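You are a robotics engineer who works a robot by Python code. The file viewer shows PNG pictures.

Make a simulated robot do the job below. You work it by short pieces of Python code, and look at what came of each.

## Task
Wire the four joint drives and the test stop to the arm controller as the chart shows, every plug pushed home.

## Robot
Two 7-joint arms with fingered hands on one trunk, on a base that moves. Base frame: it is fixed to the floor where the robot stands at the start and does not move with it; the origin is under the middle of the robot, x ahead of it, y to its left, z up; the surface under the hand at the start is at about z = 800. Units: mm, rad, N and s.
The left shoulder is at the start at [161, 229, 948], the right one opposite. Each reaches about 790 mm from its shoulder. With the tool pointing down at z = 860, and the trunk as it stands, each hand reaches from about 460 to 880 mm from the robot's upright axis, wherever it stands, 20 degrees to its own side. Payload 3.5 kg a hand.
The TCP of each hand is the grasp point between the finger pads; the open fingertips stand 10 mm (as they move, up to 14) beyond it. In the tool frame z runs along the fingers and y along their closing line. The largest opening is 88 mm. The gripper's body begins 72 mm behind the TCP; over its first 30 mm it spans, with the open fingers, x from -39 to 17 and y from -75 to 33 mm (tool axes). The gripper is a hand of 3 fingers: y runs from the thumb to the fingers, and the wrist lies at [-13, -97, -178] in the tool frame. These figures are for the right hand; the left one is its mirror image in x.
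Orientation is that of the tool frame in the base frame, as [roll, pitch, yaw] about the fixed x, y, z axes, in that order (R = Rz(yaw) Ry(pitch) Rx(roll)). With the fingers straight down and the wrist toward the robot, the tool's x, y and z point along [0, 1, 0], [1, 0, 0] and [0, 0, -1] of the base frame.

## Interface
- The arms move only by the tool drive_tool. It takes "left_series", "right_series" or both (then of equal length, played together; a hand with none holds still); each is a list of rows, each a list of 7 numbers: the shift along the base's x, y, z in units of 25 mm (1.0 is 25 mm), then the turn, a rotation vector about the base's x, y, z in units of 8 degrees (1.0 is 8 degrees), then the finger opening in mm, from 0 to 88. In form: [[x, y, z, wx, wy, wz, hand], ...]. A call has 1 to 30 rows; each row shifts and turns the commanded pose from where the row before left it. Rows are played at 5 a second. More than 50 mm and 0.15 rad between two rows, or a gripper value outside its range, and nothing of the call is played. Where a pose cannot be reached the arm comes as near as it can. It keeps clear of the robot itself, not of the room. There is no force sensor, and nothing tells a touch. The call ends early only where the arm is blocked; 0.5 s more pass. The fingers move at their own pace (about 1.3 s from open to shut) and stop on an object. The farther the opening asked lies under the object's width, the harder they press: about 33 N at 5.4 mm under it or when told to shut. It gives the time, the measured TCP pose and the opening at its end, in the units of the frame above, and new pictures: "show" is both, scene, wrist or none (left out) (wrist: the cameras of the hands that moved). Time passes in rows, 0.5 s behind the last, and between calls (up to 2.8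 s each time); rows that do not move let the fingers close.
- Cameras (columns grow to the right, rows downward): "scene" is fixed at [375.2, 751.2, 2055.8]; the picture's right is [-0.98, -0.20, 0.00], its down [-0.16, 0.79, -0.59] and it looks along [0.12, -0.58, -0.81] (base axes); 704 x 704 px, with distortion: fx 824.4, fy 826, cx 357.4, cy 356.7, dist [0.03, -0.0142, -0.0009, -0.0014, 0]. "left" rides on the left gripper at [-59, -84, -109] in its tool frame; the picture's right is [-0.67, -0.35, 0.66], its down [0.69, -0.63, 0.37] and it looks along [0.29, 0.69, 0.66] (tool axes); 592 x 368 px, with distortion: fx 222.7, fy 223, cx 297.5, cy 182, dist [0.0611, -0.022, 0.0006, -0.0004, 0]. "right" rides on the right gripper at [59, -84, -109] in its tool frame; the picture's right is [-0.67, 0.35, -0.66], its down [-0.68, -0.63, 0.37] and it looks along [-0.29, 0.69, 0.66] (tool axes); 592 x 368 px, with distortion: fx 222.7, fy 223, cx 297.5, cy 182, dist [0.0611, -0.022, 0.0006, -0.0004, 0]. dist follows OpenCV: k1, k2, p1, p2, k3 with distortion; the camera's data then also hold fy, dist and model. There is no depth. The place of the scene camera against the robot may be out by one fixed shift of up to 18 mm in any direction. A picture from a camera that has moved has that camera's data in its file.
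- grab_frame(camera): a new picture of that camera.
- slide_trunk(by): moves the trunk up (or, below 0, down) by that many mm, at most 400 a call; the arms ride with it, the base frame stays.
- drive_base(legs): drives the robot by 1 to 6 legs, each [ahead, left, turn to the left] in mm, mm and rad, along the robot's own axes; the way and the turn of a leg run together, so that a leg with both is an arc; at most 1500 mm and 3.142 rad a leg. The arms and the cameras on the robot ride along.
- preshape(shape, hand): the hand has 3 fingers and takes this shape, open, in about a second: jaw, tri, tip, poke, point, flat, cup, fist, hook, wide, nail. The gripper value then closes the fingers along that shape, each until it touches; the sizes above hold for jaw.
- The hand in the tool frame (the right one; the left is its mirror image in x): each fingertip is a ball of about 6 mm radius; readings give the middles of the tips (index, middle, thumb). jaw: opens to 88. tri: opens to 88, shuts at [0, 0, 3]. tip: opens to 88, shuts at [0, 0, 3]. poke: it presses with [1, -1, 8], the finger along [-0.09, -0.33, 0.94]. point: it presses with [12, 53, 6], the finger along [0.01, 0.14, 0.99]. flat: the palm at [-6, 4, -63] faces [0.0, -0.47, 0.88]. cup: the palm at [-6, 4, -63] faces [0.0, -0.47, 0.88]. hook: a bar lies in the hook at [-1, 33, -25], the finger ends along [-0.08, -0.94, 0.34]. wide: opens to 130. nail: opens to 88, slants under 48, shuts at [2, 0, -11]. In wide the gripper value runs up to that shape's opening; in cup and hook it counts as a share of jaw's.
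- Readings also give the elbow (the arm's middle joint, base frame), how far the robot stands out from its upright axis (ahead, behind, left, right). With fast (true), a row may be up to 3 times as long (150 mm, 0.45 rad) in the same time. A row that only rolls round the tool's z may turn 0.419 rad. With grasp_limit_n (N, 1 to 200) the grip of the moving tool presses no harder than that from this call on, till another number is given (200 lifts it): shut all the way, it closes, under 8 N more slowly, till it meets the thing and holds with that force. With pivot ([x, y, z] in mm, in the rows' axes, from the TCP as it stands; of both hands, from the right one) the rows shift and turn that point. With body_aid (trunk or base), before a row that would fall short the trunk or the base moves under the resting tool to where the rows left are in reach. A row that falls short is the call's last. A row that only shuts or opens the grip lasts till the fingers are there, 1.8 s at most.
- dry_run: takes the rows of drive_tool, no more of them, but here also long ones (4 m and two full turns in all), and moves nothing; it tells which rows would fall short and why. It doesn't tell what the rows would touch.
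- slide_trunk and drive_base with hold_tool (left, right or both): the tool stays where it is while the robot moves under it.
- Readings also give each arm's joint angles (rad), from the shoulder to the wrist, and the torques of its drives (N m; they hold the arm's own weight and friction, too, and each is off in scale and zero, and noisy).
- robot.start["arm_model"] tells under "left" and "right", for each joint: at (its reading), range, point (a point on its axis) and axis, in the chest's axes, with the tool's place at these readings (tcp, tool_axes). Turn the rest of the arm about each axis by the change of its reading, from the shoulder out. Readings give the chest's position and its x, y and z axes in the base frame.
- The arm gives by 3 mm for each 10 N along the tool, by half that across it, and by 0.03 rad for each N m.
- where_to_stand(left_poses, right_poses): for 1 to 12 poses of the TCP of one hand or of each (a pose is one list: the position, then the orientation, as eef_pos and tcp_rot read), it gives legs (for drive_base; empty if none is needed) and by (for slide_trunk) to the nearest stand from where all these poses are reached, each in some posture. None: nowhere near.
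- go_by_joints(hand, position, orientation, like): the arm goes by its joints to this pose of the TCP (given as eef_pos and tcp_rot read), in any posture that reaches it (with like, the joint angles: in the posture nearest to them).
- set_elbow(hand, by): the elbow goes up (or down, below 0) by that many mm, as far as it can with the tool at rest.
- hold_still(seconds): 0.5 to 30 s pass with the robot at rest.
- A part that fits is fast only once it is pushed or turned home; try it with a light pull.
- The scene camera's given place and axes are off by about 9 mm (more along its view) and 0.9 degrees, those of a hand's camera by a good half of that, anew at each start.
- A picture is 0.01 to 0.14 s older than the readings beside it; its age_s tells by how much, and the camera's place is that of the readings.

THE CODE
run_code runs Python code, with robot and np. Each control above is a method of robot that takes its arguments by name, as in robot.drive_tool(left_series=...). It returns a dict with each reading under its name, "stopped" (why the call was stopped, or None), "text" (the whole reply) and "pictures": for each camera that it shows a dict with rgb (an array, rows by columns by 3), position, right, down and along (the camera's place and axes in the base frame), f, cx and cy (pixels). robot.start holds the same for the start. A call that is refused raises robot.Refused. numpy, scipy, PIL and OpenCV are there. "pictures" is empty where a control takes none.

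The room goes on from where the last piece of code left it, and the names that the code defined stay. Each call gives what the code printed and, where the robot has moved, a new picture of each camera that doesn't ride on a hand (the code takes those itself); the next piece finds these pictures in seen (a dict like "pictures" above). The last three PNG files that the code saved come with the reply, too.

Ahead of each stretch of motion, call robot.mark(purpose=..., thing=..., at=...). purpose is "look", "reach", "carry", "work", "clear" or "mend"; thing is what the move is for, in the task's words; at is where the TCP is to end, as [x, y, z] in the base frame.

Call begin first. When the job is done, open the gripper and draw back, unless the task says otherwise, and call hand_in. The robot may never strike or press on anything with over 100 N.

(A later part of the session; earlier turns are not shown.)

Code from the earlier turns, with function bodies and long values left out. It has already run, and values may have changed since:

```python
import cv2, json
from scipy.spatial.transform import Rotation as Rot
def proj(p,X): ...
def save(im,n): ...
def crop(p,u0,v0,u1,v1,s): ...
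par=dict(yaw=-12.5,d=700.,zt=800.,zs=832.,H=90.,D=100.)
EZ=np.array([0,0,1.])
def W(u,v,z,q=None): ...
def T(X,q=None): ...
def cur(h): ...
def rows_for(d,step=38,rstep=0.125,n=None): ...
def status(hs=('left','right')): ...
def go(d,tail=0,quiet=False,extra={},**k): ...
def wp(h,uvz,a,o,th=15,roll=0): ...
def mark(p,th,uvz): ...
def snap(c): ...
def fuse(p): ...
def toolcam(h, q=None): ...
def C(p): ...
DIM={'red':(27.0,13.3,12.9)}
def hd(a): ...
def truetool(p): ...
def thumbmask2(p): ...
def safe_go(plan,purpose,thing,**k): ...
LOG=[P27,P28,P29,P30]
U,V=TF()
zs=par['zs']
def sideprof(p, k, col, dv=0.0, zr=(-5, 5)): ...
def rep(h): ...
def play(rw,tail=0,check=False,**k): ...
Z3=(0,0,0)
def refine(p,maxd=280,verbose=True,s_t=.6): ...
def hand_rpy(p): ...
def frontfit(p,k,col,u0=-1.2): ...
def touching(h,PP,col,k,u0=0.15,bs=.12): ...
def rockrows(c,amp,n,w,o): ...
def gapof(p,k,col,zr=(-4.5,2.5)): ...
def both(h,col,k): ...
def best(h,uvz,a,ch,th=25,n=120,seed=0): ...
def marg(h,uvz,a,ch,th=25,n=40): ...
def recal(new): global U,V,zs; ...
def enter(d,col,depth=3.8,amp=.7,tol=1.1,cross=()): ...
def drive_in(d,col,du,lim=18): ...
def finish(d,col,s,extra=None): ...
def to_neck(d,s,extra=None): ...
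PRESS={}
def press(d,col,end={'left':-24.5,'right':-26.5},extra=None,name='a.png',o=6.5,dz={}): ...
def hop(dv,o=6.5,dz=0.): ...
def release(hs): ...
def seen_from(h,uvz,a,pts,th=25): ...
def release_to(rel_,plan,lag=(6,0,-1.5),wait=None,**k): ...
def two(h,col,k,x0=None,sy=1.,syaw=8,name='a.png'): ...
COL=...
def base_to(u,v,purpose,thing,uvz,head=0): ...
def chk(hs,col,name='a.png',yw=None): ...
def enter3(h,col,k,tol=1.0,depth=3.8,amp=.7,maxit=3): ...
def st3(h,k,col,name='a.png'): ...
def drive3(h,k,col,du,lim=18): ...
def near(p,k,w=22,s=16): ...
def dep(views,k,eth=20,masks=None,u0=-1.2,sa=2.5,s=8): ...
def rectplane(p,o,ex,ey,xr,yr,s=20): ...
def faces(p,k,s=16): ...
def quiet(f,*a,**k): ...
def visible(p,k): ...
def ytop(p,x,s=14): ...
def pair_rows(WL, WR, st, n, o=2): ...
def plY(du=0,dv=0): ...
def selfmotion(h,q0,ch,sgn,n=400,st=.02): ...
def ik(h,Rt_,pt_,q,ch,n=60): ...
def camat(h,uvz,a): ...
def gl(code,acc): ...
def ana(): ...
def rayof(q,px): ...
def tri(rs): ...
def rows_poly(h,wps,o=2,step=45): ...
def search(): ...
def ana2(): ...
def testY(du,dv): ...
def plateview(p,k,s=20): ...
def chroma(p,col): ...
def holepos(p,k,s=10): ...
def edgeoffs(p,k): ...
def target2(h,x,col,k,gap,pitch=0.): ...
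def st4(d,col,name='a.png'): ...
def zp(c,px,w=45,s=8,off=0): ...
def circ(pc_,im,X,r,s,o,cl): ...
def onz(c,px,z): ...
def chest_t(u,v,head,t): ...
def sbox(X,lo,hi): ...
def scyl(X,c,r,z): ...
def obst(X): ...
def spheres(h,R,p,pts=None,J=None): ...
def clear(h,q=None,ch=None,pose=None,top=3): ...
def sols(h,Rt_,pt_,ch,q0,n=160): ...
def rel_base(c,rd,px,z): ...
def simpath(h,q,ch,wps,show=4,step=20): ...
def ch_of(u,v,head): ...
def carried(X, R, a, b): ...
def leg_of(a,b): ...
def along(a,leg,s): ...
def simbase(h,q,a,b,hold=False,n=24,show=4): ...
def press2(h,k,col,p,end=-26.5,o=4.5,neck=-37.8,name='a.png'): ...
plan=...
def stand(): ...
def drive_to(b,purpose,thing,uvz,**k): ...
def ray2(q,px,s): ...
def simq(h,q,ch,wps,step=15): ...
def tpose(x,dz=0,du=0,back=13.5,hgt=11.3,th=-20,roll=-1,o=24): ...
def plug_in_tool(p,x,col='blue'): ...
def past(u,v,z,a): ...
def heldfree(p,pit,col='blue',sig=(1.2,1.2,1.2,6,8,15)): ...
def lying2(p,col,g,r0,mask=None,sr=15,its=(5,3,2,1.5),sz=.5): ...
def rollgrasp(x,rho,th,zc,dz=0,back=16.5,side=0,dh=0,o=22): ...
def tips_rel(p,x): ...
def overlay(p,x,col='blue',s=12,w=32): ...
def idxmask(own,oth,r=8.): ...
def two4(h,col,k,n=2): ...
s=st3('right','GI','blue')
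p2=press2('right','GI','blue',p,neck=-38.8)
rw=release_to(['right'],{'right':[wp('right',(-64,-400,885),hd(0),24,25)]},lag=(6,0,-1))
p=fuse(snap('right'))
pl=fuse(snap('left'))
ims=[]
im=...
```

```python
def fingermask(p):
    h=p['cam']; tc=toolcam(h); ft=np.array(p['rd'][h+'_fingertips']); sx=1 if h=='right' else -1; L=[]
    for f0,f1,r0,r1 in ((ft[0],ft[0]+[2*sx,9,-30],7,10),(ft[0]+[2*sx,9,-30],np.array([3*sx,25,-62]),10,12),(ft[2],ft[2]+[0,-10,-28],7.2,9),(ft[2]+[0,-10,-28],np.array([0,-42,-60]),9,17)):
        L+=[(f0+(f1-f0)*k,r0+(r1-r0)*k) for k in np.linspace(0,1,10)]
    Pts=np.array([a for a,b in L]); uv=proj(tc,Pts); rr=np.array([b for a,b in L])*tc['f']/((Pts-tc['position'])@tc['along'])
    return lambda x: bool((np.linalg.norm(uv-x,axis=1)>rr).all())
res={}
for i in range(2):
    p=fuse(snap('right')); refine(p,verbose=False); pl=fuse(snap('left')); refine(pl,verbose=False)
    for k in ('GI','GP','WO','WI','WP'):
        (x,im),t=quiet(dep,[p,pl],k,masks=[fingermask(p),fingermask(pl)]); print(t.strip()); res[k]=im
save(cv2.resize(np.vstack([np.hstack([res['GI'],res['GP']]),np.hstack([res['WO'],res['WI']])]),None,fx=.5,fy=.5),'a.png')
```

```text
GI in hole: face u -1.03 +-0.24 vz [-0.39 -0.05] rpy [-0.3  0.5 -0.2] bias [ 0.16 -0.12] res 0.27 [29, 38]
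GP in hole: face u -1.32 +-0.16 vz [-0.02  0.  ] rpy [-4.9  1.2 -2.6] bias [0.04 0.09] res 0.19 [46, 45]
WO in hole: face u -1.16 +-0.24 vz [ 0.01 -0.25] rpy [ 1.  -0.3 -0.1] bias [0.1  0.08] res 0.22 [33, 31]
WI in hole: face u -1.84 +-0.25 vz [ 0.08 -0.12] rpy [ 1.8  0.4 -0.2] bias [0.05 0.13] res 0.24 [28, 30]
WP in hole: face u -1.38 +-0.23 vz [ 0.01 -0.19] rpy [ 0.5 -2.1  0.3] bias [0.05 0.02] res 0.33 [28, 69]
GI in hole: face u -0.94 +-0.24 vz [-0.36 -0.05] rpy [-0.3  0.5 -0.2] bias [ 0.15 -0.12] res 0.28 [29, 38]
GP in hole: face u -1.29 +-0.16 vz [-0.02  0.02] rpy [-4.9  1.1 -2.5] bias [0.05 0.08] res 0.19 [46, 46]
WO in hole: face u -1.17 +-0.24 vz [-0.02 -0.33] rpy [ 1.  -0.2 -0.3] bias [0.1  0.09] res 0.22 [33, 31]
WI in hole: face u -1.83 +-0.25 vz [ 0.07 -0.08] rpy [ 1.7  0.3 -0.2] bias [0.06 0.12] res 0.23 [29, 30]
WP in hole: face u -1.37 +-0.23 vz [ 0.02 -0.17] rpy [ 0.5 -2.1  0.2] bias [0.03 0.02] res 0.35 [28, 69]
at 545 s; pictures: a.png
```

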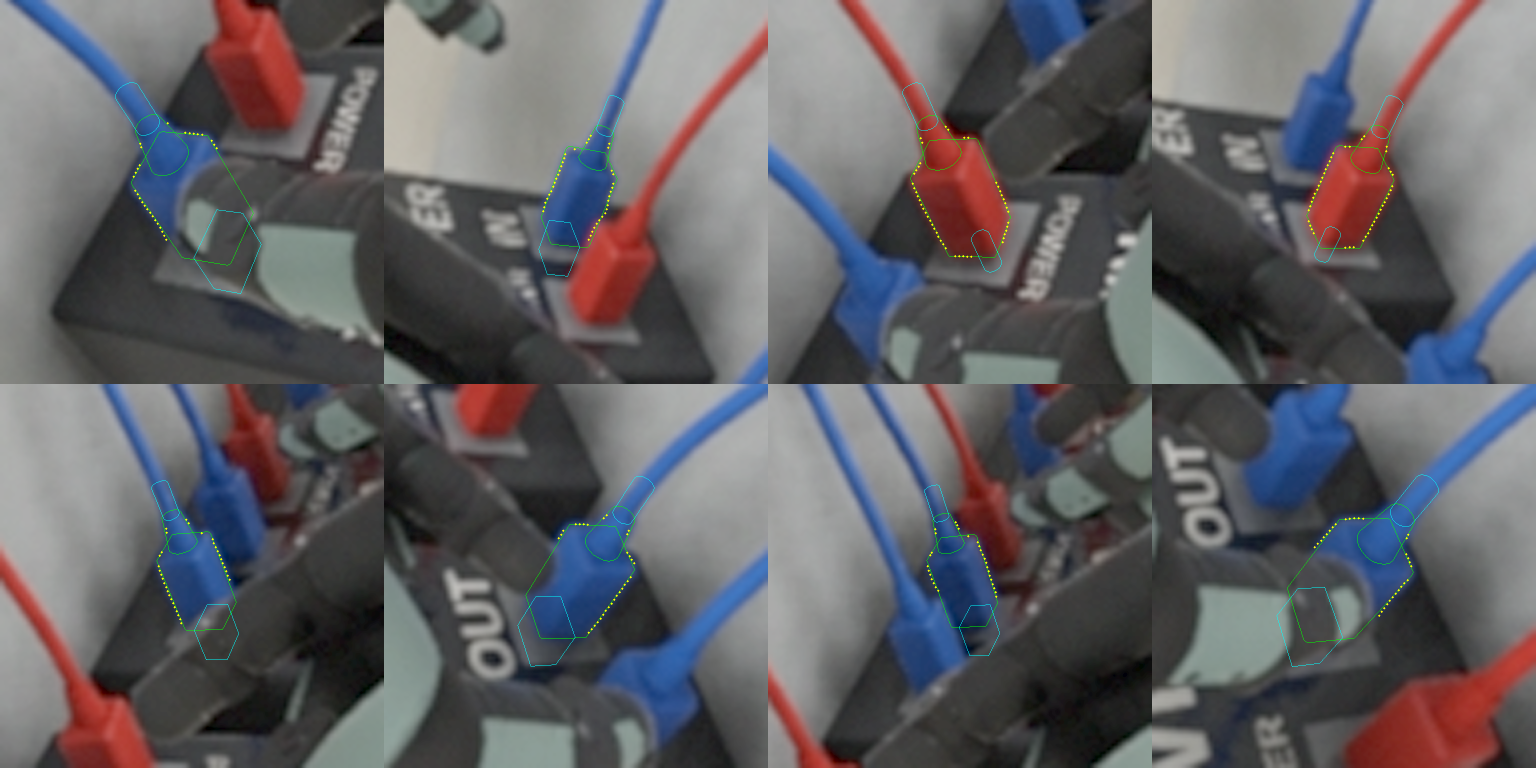

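```python
import inspect
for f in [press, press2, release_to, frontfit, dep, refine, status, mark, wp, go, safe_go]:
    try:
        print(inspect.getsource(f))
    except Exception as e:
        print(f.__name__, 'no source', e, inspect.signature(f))
status()
print(PRESS if 'PRESS' in globals() else None)
```

```text
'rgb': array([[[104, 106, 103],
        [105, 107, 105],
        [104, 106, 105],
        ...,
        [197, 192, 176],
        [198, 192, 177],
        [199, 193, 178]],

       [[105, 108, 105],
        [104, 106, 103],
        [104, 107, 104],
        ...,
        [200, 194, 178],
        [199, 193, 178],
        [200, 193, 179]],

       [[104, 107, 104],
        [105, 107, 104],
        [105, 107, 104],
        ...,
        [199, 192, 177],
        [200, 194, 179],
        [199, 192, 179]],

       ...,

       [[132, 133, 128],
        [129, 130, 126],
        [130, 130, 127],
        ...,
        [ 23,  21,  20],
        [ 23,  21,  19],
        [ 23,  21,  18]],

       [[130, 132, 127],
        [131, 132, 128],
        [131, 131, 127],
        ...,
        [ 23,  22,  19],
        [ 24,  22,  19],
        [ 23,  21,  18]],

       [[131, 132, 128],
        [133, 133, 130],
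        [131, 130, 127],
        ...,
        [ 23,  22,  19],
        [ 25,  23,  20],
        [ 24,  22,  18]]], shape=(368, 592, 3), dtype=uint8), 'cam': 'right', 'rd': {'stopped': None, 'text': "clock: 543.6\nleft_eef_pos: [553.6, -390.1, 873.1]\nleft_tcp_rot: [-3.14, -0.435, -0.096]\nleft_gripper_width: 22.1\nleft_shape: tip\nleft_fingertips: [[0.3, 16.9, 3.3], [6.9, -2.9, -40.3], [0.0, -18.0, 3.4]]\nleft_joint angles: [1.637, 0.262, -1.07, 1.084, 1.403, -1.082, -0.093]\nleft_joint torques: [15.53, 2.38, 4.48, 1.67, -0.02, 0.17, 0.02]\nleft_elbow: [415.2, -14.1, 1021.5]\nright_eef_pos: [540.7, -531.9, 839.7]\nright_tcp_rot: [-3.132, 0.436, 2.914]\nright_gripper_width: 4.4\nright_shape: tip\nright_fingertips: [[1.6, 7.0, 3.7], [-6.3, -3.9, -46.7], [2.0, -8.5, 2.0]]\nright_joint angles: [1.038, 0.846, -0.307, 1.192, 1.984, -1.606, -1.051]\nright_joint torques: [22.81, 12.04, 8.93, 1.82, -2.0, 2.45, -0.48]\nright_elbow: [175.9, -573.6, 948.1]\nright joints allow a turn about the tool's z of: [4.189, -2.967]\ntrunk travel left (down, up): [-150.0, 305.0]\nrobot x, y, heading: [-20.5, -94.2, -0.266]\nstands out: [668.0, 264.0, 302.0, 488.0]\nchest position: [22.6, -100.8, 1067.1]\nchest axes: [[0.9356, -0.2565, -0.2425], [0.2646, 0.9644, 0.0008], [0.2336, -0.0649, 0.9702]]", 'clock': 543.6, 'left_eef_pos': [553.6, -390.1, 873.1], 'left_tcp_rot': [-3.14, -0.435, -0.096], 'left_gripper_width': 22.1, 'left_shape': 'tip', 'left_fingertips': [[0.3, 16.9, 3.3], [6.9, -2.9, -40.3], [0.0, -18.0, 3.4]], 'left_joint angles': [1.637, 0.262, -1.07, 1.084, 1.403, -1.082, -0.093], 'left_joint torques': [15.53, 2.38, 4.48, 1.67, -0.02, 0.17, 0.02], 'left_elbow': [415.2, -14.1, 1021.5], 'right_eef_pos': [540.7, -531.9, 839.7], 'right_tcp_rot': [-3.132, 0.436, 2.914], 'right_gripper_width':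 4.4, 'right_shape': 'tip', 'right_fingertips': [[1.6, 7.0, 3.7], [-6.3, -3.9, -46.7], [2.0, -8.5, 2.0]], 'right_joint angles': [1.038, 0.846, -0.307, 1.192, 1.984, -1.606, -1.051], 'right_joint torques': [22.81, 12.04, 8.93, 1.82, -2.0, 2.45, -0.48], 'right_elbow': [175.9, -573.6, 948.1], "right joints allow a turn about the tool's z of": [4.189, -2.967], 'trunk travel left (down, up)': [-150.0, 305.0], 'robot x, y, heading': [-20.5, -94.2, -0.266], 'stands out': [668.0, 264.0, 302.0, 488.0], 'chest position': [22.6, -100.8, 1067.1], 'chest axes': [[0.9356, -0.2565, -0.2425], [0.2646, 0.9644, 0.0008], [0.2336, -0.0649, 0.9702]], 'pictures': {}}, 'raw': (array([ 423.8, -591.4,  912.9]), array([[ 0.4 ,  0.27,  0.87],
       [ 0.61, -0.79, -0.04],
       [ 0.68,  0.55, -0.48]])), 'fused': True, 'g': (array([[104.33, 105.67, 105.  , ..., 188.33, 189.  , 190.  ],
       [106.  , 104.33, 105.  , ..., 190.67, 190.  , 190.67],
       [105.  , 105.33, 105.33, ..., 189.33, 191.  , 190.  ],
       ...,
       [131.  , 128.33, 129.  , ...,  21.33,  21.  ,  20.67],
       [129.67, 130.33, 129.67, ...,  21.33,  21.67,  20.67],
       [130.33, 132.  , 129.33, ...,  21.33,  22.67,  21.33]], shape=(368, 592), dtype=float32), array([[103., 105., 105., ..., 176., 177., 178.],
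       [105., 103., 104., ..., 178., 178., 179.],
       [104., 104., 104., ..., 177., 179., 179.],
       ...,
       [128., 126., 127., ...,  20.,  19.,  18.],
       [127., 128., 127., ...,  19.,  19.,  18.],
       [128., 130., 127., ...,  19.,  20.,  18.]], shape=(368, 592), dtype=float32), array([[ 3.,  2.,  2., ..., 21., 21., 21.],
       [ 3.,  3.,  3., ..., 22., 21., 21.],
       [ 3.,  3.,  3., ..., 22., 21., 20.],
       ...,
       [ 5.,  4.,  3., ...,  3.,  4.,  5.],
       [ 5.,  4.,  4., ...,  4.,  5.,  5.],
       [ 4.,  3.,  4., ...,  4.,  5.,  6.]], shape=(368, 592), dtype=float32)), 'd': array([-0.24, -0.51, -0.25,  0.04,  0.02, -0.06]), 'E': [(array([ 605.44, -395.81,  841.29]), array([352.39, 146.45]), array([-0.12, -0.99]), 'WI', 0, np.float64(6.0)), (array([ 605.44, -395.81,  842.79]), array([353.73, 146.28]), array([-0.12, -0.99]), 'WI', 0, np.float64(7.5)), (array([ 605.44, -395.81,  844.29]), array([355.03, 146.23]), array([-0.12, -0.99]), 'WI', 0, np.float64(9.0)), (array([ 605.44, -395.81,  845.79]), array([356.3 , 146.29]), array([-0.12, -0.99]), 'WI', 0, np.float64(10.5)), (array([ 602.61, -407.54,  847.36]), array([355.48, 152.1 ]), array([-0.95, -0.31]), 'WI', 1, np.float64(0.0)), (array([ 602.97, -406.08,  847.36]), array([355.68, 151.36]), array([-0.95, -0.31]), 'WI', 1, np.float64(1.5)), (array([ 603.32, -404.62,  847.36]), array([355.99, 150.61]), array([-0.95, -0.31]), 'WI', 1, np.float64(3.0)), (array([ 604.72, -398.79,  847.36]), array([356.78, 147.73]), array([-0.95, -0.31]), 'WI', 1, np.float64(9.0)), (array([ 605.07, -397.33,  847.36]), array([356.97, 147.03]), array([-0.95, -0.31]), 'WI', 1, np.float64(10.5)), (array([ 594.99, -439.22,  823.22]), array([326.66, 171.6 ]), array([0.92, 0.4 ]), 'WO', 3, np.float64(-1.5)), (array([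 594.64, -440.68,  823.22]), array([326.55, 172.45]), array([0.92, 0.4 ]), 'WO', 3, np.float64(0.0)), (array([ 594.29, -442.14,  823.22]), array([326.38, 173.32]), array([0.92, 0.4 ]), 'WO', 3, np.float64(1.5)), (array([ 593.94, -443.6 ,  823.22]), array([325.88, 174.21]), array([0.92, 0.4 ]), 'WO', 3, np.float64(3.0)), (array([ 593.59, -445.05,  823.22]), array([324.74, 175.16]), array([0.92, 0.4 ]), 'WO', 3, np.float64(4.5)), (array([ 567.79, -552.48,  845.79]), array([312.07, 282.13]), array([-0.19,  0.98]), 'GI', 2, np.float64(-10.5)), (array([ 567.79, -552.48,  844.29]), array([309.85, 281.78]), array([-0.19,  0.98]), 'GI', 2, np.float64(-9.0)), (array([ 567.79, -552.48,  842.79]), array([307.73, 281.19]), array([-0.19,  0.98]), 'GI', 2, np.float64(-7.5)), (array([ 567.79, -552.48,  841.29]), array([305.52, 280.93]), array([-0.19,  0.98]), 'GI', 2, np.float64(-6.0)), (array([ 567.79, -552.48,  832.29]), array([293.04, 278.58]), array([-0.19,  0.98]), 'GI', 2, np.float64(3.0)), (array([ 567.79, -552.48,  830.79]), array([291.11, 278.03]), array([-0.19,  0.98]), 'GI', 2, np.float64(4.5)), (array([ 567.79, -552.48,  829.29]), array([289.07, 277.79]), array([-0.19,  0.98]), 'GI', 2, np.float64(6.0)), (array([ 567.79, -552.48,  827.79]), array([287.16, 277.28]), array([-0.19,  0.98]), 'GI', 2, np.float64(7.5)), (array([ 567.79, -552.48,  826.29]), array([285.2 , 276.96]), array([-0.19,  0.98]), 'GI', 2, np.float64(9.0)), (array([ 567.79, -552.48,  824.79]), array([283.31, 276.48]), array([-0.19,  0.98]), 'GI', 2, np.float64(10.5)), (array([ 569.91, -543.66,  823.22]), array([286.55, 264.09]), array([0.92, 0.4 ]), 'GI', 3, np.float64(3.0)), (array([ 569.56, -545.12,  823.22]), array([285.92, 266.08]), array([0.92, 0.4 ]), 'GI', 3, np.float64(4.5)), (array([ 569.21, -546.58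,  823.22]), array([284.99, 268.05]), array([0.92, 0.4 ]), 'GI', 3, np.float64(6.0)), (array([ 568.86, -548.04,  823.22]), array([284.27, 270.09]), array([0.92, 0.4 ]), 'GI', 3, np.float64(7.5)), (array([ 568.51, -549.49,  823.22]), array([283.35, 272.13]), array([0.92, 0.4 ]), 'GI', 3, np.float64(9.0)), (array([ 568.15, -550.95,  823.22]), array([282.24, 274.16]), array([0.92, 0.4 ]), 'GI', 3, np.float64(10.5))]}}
at 545 s; pictures: none, as the robot has not moved
```

```python
status()
print(list(PRESS.keys()))
```

```text
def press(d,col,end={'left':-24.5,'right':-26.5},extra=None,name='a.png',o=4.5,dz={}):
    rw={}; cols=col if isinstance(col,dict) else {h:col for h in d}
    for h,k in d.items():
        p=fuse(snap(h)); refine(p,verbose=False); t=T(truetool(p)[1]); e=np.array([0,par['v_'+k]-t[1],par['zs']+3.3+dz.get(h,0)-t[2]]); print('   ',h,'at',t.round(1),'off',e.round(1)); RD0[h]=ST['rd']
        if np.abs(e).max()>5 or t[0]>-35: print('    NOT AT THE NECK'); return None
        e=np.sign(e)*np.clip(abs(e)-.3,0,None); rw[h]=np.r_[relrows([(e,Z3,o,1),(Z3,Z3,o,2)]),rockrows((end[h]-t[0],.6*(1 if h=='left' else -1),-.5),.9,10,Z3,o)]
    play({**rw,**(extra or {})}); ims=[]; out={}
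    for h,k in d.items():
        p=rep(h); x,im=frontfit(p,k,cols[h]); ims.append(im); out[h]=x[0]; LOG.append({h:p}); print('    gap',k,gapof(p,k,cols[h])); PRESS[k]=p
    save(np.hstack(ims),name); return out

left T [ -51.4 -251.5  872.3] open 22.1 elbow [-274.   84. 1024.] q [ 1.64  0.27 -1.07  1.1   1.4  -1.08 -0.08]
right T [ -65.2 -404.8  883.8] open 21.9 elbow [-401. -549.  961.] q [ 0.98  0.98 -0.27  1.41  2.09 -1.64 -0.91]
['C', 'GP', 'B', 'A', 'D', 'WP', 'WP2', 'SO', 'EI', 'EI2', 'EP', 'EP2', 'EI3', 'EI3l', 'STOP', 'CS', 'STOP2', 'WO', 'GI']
at 545 s; pictures: none, as the robot has not moved
```

```python
p=fuse(snap('right')); refine(p); pl=fuse(snap('left')); refine(pl)
ims=[]
for k in ['WP','WI','WO','BUS']:
    try:
        x,im=dep([p,pl],k,masks=[fingermask(p),fingermask(pl)]); print(k,np.round(x,2)); ims.append(im)
    except Exception as e: print(k,'err',e)
save(np.vstack([pl['rgb'],p['rgb']]),'b.png')
w=max(i.shape[1] for i in ims)
save(np.vstack([np.pad(i,((0,0),(0,w-i.shape[1]),(0,0))) for i in ims]),'a.png')
```

```text
right refined [ 0.06  0.32 -0.25] [ 0.01  0.01 -0.01] n 61 / 64 ['GI', 'GP', 'WO'] res 0.13 [48, 48, 48, 48, 48]
left refined [ 0.33 -0.62  0.39] [-0.01 -0.04 -0.01] n 118 / 121 ['GP', 'WI', 'WO', 'WP'] res 0.1 [98, 98, 98, 98, 98]
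WP in hole: face u -1.44 +-0.23 vz [-0.02 -0.19] rpy [ 0.6 -2.   0.2] bias [0.05 0.01] res 0.36 [28, 69]
WP [-1.44 -0.02 -0.19  0.63 -2.02  0.18  0.05  0.01]
WI in hole: face u -1.82 +-0.25 vz [ 0.08 -0.08] rpy [ 2.   0.3 -0.2] bias [0.06 0.12] res 0.22 [28, 30]
WI [-1.82  0.08 -0.08  1.95  0.28 -0.21  0.06  0.12]
WO in hole: face u -1.22 +-0.25 vz [-0.05 -0.29] rpy [ 0.9 -0.2 -0.4] bias [0.1  0.08] res 0.24 [33, 31]
WO [-1.22 -0.05 -0.29  0.87 -0.18 -0.42  0.1   0.08]
BUS in hole: face u -2.70 +-2.44 vz [-0.05 -0.2 ] rpy [ 1.1 -0.8  0.2] bias [0.05 0.  ] res 0.59 [20, 0]
BUS [-2.7  -0.05 -0.2   1.07 -0.77  0.23  0.05  0.  ]
at 545 s; pictures: b.png
```

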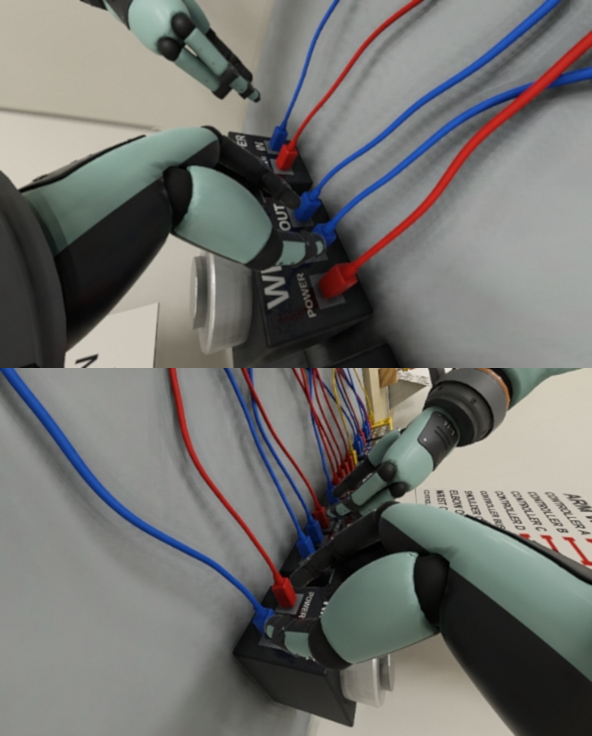

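```python
v=par['v_WI']
plan={'left':[wp('left',(-43,v+0.3,zs+18),2,19,25),wp('left',(-39.3,v+0.3,zs+3.5),0,19,25)]}
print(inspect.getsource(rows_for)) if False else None
r=safe_go(plan,'reach','plug in WRIST IN',tail=1)
pl=fuse(snap('left')); refine(pl); print(T(truetool(pl)[1]).round(1))
save(pl['rgb'],'a.png')
```

```text
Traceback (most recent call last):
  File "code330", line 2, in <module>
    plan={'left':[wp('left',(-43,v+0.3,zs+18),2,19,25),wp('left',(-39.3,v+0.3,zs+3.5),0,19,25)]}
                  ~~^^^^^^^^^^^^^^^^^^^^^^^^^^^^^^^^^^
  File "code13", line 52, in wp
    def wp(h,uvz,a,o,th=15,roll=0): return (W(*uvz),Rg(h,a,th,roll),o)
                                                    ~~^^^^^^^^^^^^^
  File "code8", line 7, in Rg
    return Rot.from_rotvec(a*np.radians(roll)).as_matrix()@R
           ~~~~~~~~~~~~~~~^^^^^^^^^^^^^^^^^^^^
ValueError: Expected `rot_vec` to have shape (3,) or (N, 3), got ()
at 545 s; pictures: none, as the robot has not moved
```

```python
plan={'left':[wp('left',(-43,v+0.3,zs+18),hd(2),19,25),wp('left',(-39.3,v+0.3,zs+3.5),hd(0),19,25)]}
R,pp=cur('left'); print(np.degrees(Rot.from_matrix(plan['left'][-1][1]@R.T).as_rotvec()).round(1))
r=safe_go(plan,'reach','plug in WRIST IN',tail=1)
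pl=fuse(snap('left')); refine(pl); print(T(truetool(pl)[1]).round(1))
save(pl['rgb'],'a.png')
```

```text
[-0.1 -0.1 -8.1]
left T [ -38.3 -254.5  837.6] open 17.8 elbow [-280.   70. 1003.] q [ 1.58  0.2  -1.02  0.93  1.51 -1.   -0.45]
  err left [ 1.   0.4 -1.2] [-0.   0.3  0.2]
left refined [-0.39 -0.83  0.49] [-0.03 -0.01 -0.06] n 49 / 57 ['WI', 'WP'] res 0.1 [40, 40, 40, 40, 40]
[ -39.5 -254.3  837.4]
at 546 s; pictures: scene, a.png
```

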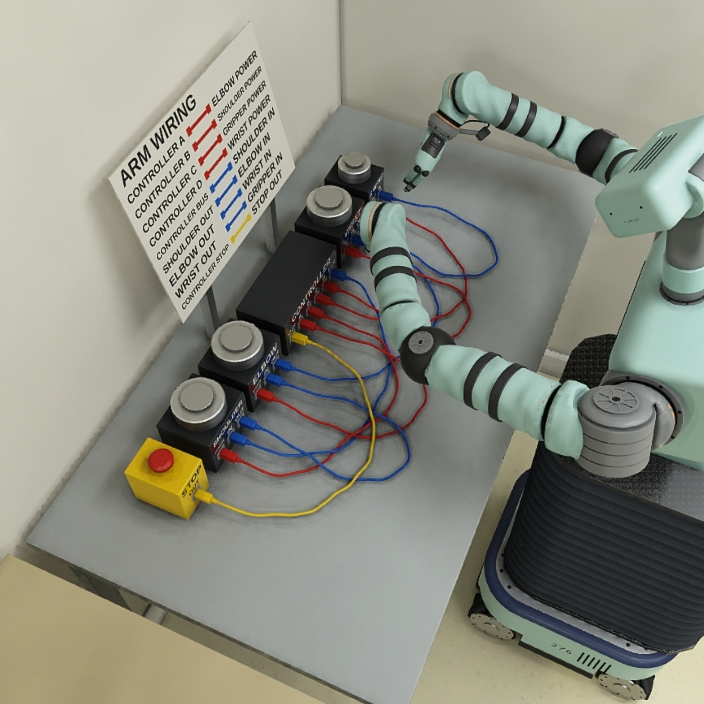

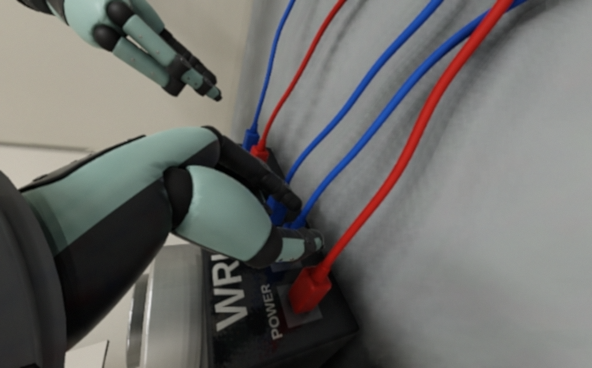

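```python
mark('work','plug in WRIST IN',(-28,par['v_WI'],zs+3))
out=press({'left':'WI'},COL['WI']); print(out); status(['left'])
```

```text
left at [ -39.5 -254.3  837.4] off [ 0.  -1.   1.2]
   F [20.8 -0.6 -2.6] tcp [ -31.6 -258.5  840.6] [-2.3, 4.8, 2.0] [-4.9, -9.6, 3.2] 4.1
WI in hole: face u -1.61 +-0.74 vz [-0.18  0.24] rpy [0.2 0.4 0.4] bias [-0.07] res 0.16 [18]
    gap WI -2.62
{'left': np.float64(-1.6075197927742197)}
left T [ -30.2 -259.5  840.6] open 4.1 elbow [-287.   54. 1007.] q [ 1.61  0.14 -0.98  0.78  1.57 -1.01 -0.58]
at 549 s; pictures: scene, a.png
```

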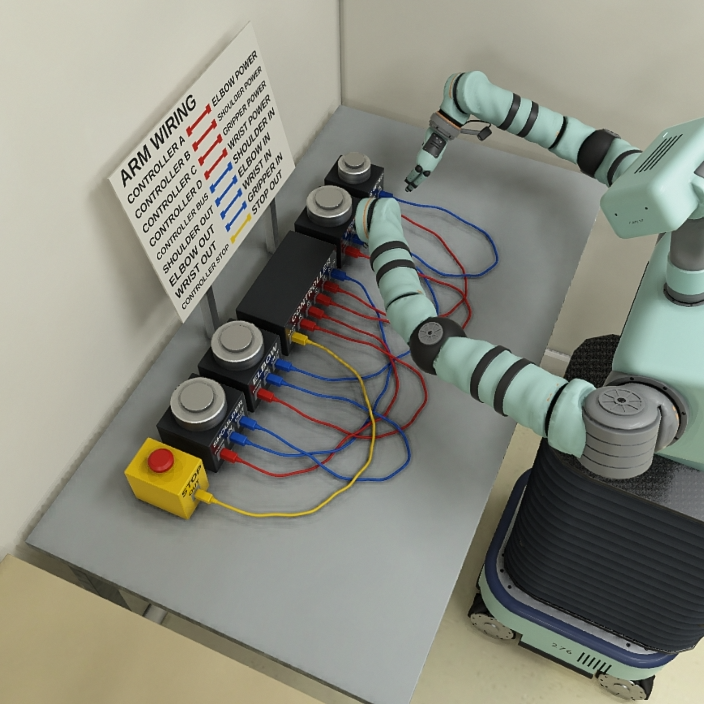

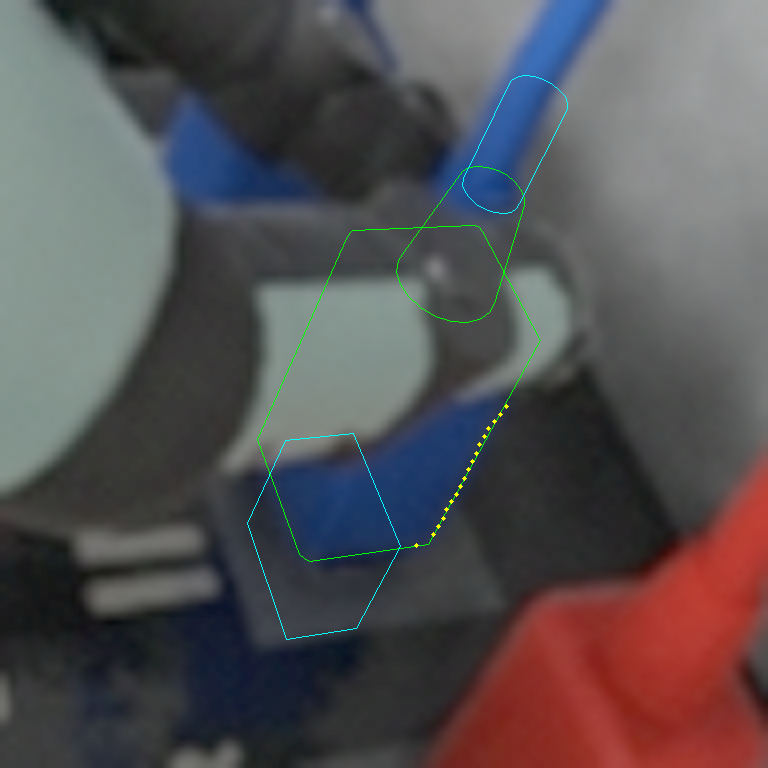

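```python
pl=fuse(snap('left')); refine(pl); p=fuse(snap('right')); refine(p)
def zoom(p,k,r=22,s=14,gain=2.2,u=-3):
    c=proj(C(p),W(u,par['v_'+k],zs)); x0,y0=int(c[0])-r,int(c[1])-r
    im=p['rgb'][max(y0,0):y0+2*r,max(x0,0):x0+2*r].astype(float); im=np.clip(255*(im/255*gain)**.8,0,255).astype(np.uint8)
    import cv2
    im=cv2.resize(im,None,fx=s,fy=s,interpolation=cv2.INTER_CUBIC)
    return im,(x0,y0,s)
import cv2
a,info=zoom(pl,'WI'); b,info2=zoom(p,'WI',r=11,s=28,u=-12)
save(np.hstack([a,b]),'a.png')
for eth in (8,11,14):
    x,im=dep([pl,p],'WI',eth=eth,masks=[fingermask(pl),fingermask(p)],sa=.7)
save(im,'b.png')
```

```text
left refined [-0.22 -0.45  0.34] [-0.07  0.01 -0.01] n 55 / 63 ['GI', 'GP', 'WI', 'WP'] res 0.1 [48, 48, 48, 48, 48]
right refined [ 0.19 -0.29 -0.15] [-0.03  0.01 -0.04] n 54 / 57 ['GI', 'GP', 'WO'] res 0.06 [49, 49, 49, 49, 49]
WI in hole: face u -1.54 +-0.66 vz [-0.3   0.23] rpy [1.  0.  0.6] bias [-0.04  0.02] res 0.47 [19, 19]
WI in hole: face u -1.41 +-0.65 vz [-0.33  0.2 ] rpy [ 0.6 -0.2  0.7] bias [-0.04  0.  ] res 0.29 [19, 15]
WI in hole: face u -1.43 +-0.65 vz [-0.33  0.21] rpy [ 0.4 -0.1  0.7] bias [-0.04  0.  ] res 0.26 [19, 13]
at 549 s; pictures: a.png, b.png
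```

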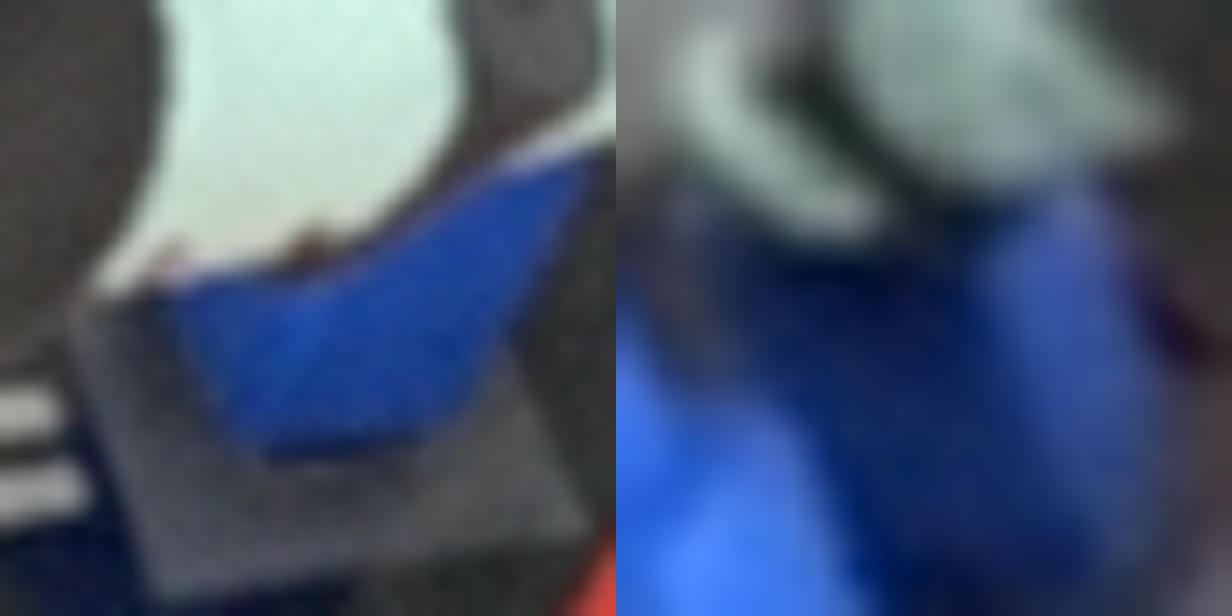

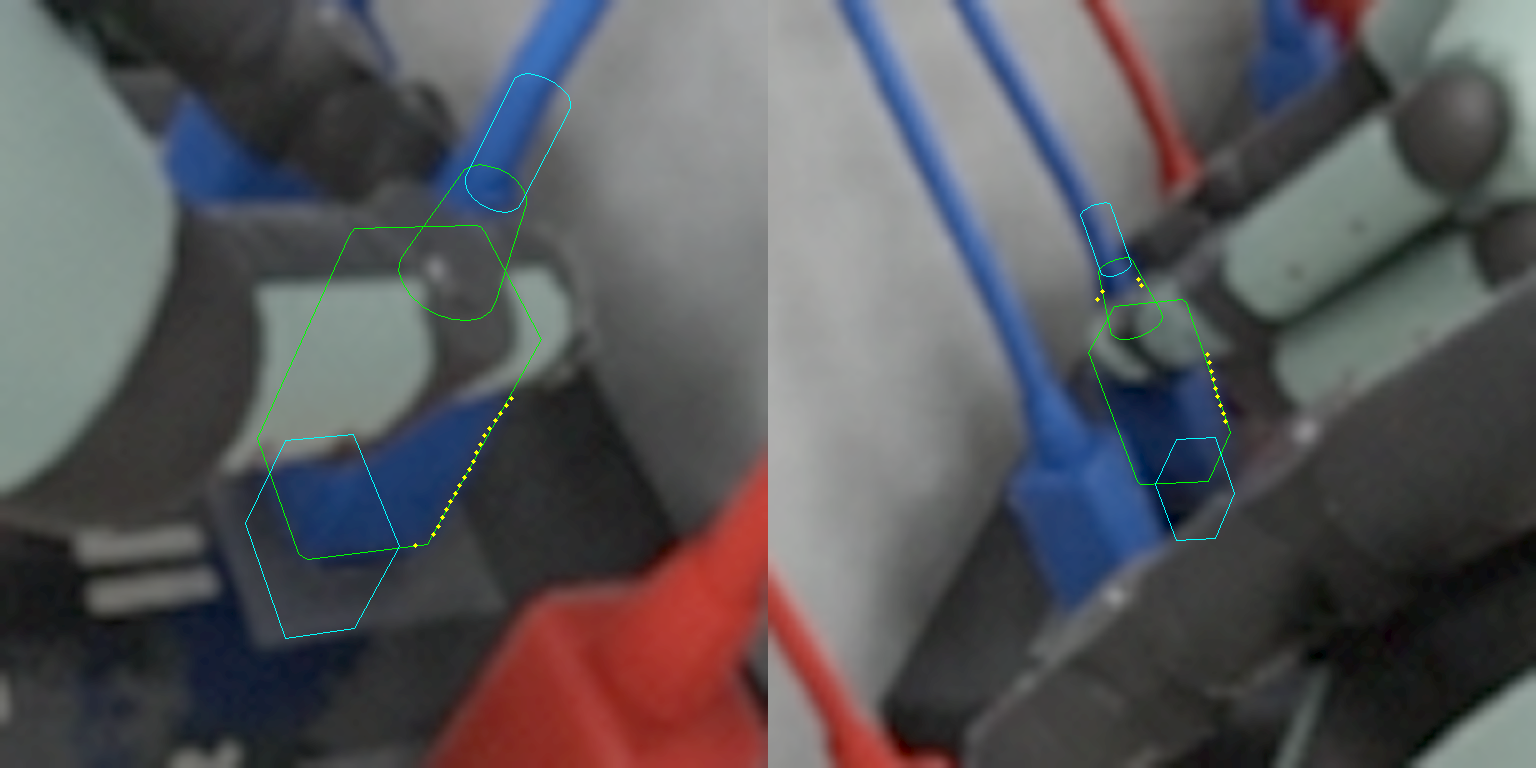

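```python
import re
def prof(p,k,hw,zr=(-3,-1.5,0,1.5,3)):
    pc=C(p); s=1 if p['cam']=='left' else -1
    us=np.arange(-8,4.01,.25); out=[]
    from scipy.ndimage import map_coordinates as mc
    im=p['rgb'].astype(float)
    ch={'blue':im[...,2]-im[...,0],'red':im[...,0]-im[...,1],'yellow':im[...,0]-im[...,2]}[COL[k] if isinstance(COL[k],str) else 'blue']
    for u in us:
        xy=np.array([proj(pc,W(u,par['v_'+k]+s*hw,zs+z)) for z in zr])
        out.append(mc(ch,[xy[:,1],xy[:,0]],order=1).mean())
    out=np.array(out); hi=np.median(out[(us>=-6.5)&(us<=-4.5)]); lo=np.median(out[us>=2]); h=(hi+lo)/2
    i=np.where((out[:-1]>=h)&(out[1:]<h))[0]
    if not len(i): return None
    i=i[-1]; return round(us[i]+.25*(out[i]-h)/(out[i]-out[i+1]),2),round(hi),round(lo)
print(COL)
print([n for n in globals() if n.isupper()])
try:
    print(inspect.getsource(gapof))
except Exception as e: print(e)
for key,pp in PRESS.items():
    k=re.sub(r'\d+l?$','',key)
    try: print(key,pp['cam'],gapof(pp,k,COL[k]))
    except Exception as e: print(key,'err',e)
```

```text
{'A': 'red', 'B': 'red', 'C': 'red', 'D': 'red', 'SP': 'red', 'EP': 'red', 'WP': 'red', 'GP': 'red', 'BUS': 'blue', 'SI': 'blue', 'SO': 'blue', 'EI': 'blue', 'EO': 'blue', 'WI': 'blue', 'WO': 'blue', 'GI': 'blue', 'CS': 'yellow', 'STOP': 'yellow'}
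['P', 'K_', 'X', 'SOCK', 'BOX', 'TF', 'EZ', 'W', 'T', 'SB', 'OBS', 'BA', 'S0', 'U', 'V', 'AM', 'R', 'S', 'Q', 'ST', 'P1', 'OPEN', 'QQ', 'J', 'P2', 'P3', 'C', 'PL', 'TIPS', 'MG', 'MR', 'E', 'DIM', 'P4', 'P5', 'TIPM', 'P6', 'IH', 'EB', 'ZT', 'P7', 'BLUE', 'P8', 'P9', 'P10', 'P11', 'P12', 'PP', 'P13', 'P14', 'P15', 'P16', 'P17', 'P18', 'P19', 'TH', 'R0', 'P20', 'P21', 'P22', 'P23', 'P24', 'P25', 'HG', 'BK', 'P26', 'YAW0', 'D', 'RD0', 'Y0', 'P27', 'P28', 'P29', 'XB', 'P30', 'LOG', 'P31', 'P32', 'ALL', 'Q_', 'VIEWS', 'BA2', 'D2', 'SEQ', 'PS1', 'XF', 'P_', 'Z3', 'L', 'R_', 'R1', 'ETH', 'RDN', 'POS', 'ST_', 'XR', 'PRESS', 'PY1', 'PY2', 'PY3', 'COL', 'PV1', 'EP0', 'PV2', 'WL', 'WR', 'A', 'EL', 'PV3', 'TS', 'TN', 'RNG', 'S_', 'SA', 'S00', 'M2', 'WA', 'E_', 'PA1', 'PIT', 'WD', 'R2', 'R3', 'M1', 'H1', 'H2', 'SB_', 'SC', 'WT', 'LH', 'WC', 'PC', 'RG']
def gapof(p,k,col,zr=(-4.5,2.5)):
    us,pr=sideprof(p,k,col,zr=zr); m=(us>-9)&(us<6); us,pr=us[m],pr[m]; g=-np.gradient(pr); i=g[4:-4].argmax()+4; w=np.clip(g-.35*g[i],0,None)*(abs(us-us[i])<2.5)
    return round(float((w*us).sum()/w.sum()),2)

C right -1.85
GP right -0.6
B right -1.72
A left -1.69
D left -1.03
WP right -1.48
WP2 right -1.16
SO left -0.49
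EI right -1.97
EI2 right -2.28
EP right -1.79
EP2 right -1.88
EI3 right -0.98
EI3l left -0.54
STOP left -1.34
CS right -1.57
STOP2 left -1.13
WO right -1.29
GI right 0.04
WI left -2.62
at 549 s; pictures: none, as the robot has not moved
```

```python
print(DIM)
for nm,pp,k in [('WI now',pl,'WI'),('WI press',PRESS['WI'],'WI'),('WP now',pl,'WP'),('SO',PRESS['SO'],'SO'),('EI3l',PRESS['EI3l'],'EI'),('D',PRESS['D'],'D'),('A',PRESS['A'],'A')]:
    us,pr=sideprof(pp,k,COL[k],zr=(-4.5,2.5)); m=(us>-7)&(us<4)
    print(nm,pp['cam'],gapof(pp,k,COL[k])); print('  ',np.round(np.interp(np.arange(-6,4),us,pr),2))
```

```text
{'red': (27.25, 13.45, 13.3, 10.4, 4.35, 2.85), 'blue': (27.1, 13.3, 13.0, 10.3, 4.25, 2.8), 'yellow': (27.25, 13.45, 13.3, 10.4, 4.35, 2.85)}
WI now left -2.57
   [43.93 41.79 36.5  28.37 19.23 11.41  6.95  5.26  4.67  4.61]
WI press left -2.62
   [43.3  40.97 36.11 27.78 17.89 10.13  6.31  5.21  5.23  4.96]
WP now left -1.55
   [54.18 51.4  47.   40.72 32.46 23.35 15.29  9.49  6.18  4.81]
SO left -0.49
   [49.68 48.63 47.4  44.96 39.4  30.82 21.   12.22  6.73  4.85]
EI3l left -0.54
   [39.89 38.53 36.14 32.22 26.6  20.06 13.18  6.82  2.56  0.86]
D left -1.03
   [60.96 60.25 58.07 53.22 44.35 32.11 20.12 11.48  7.05  5.56]
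A left -1.69
   [51.44 49.25 45.64 39.48 30.04 19.92 11.62  6.52  4.35  4.11]
at 549 s; pictures: none, as the robot has not moved
```

```python
for key,pp in PRESS.items():
    h=pp['cam']; k=re.sub(r'\d+l?$','',key); t=T(truetool(pp)[1]); ft=np.array(pp['rd'][h+'_fingertips'])
    print(key,h,(t-np.array([0,par['v_'+k],zs])).round(1),ft[0],ft[2],pp['rd'][h+'_gripper_width'])
```

```text
C right [-32.6   0.9   6.1] [1.8 6.1 2.8] [ 3.1 -7.4  1.6] 6.2
GP right [-33.1  -0.8   4. ] [0.5 7.6 4.6] [ 2.3 -9.4  3. ] 4.3
B right [-32.5   0.1   6.2] [1.8 5.6 2.6] [ 3.7 -8.   2.5] 5.5
A left [-30.    2.   -0.7] [-5.7  3.3  2. ] [-5.8 -3.4  1.2] 5.4
D left [-31.2  -2.5   5.9] [-3.1  4.2  3.5] [ -4.6 -10.2   2.1] 4.8
WP right [-33.2   1.3   4.9] [1.4 5.2 3.3] [ 3.1 -8.9  1.4] 4.0
WP2 right [-32.4   1.1   6.4] [1.4 5.2 3.3] [ 3.1 -8.9  1.4] 5.5
SO left [-32.3  -0.7   6.3] [-2.1  5.3  3.2] [-3.4 -9.   2.1] 4.3
EI right [-33.1   1.3   4.6] [3.6 5.5 2.2] [ 3.6 -7.4  2.8] 8.5
EI2 right [-33.    1.    4.5] [3.6 5.5 2.2] [ 3.6 -7.4  2.8] 8.4
EP right [-32.7  -0.1   5.3] [2.8 7.8 3. ] [ 4.3 -7.5  1.8] 6.9
EP2 right [-30.9   0.8   5.9] [2.8 7.8 3. ] [ 5.4 -8.3  2.3] 4.9
EI3 right [-33.6   1.3   6. ] [2.3 4.7 3.1] [ 1.2 -9.9  1.4] 4.1
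EI3l left [-51.6 143.9  33.2] [-0.1 17.8  3.9] [ -0.2 -19.4   2.4] 27.0
STOP left [-33.4  -0.3   7.3] [-1.6  5.7  4.3] [ -2.4 -10.2   3.1] 1.9
CS right [-39.2   1.    2.5] [ 3.   1.  -0.2] [ 0.5 -9.3  2.4] 4.8
STOP2 left [-31.6  -1.2   6.3] [-1.3  6.1  2.8] [-3.5 -9.8  2.9] 2.5
WO right [-32.2   0.3   6.8] [2.1 5.7 2.8] [ 4.6 -7.5  1.6] 6.5
GI right [-32.2   0.    3.9] [1.6 7.  3.7] [ 2.  -8.5  2. ] 4.4
WI left [-31.6  -3.3   5.3] [-2.3  4.8  2. ] [-4.9 -9.6  3.2] 4.1
at 549 s; pictures: none, as the robot has not moved
```

```python
mark('work','plug in WRIST IN',(-28,par['v_WI'],zs+3))
play({'left':rockrows((3.0,1.2,-1.0),.9,8,Z3,4.5)})
pl=rep('left'); print('gap',gapof(pl,'WI','blue'))
us,pr=sideprof(pl,'WI','blue',zr=(-4.5,2.5)); print(np.round(np.interp(np.arange(-6,4),us,pr),2))
a2,_=zoom(pl,'WI'); save(np.hstack([a,a2]),'a.png')
```

```text
F [27.2  0.8 -1.4] tcp [ -30.8 -257.8  840.5] [-2.3, 4.8, 2.0] [-5.1, -10.2, 3.0] 4.3
gap -1.84
[44.15 43.2  40.72 34.79 26.08 16.71  9.68  6.05  4.77  5.03]
at 551 s; pictures: scene, a.png
```

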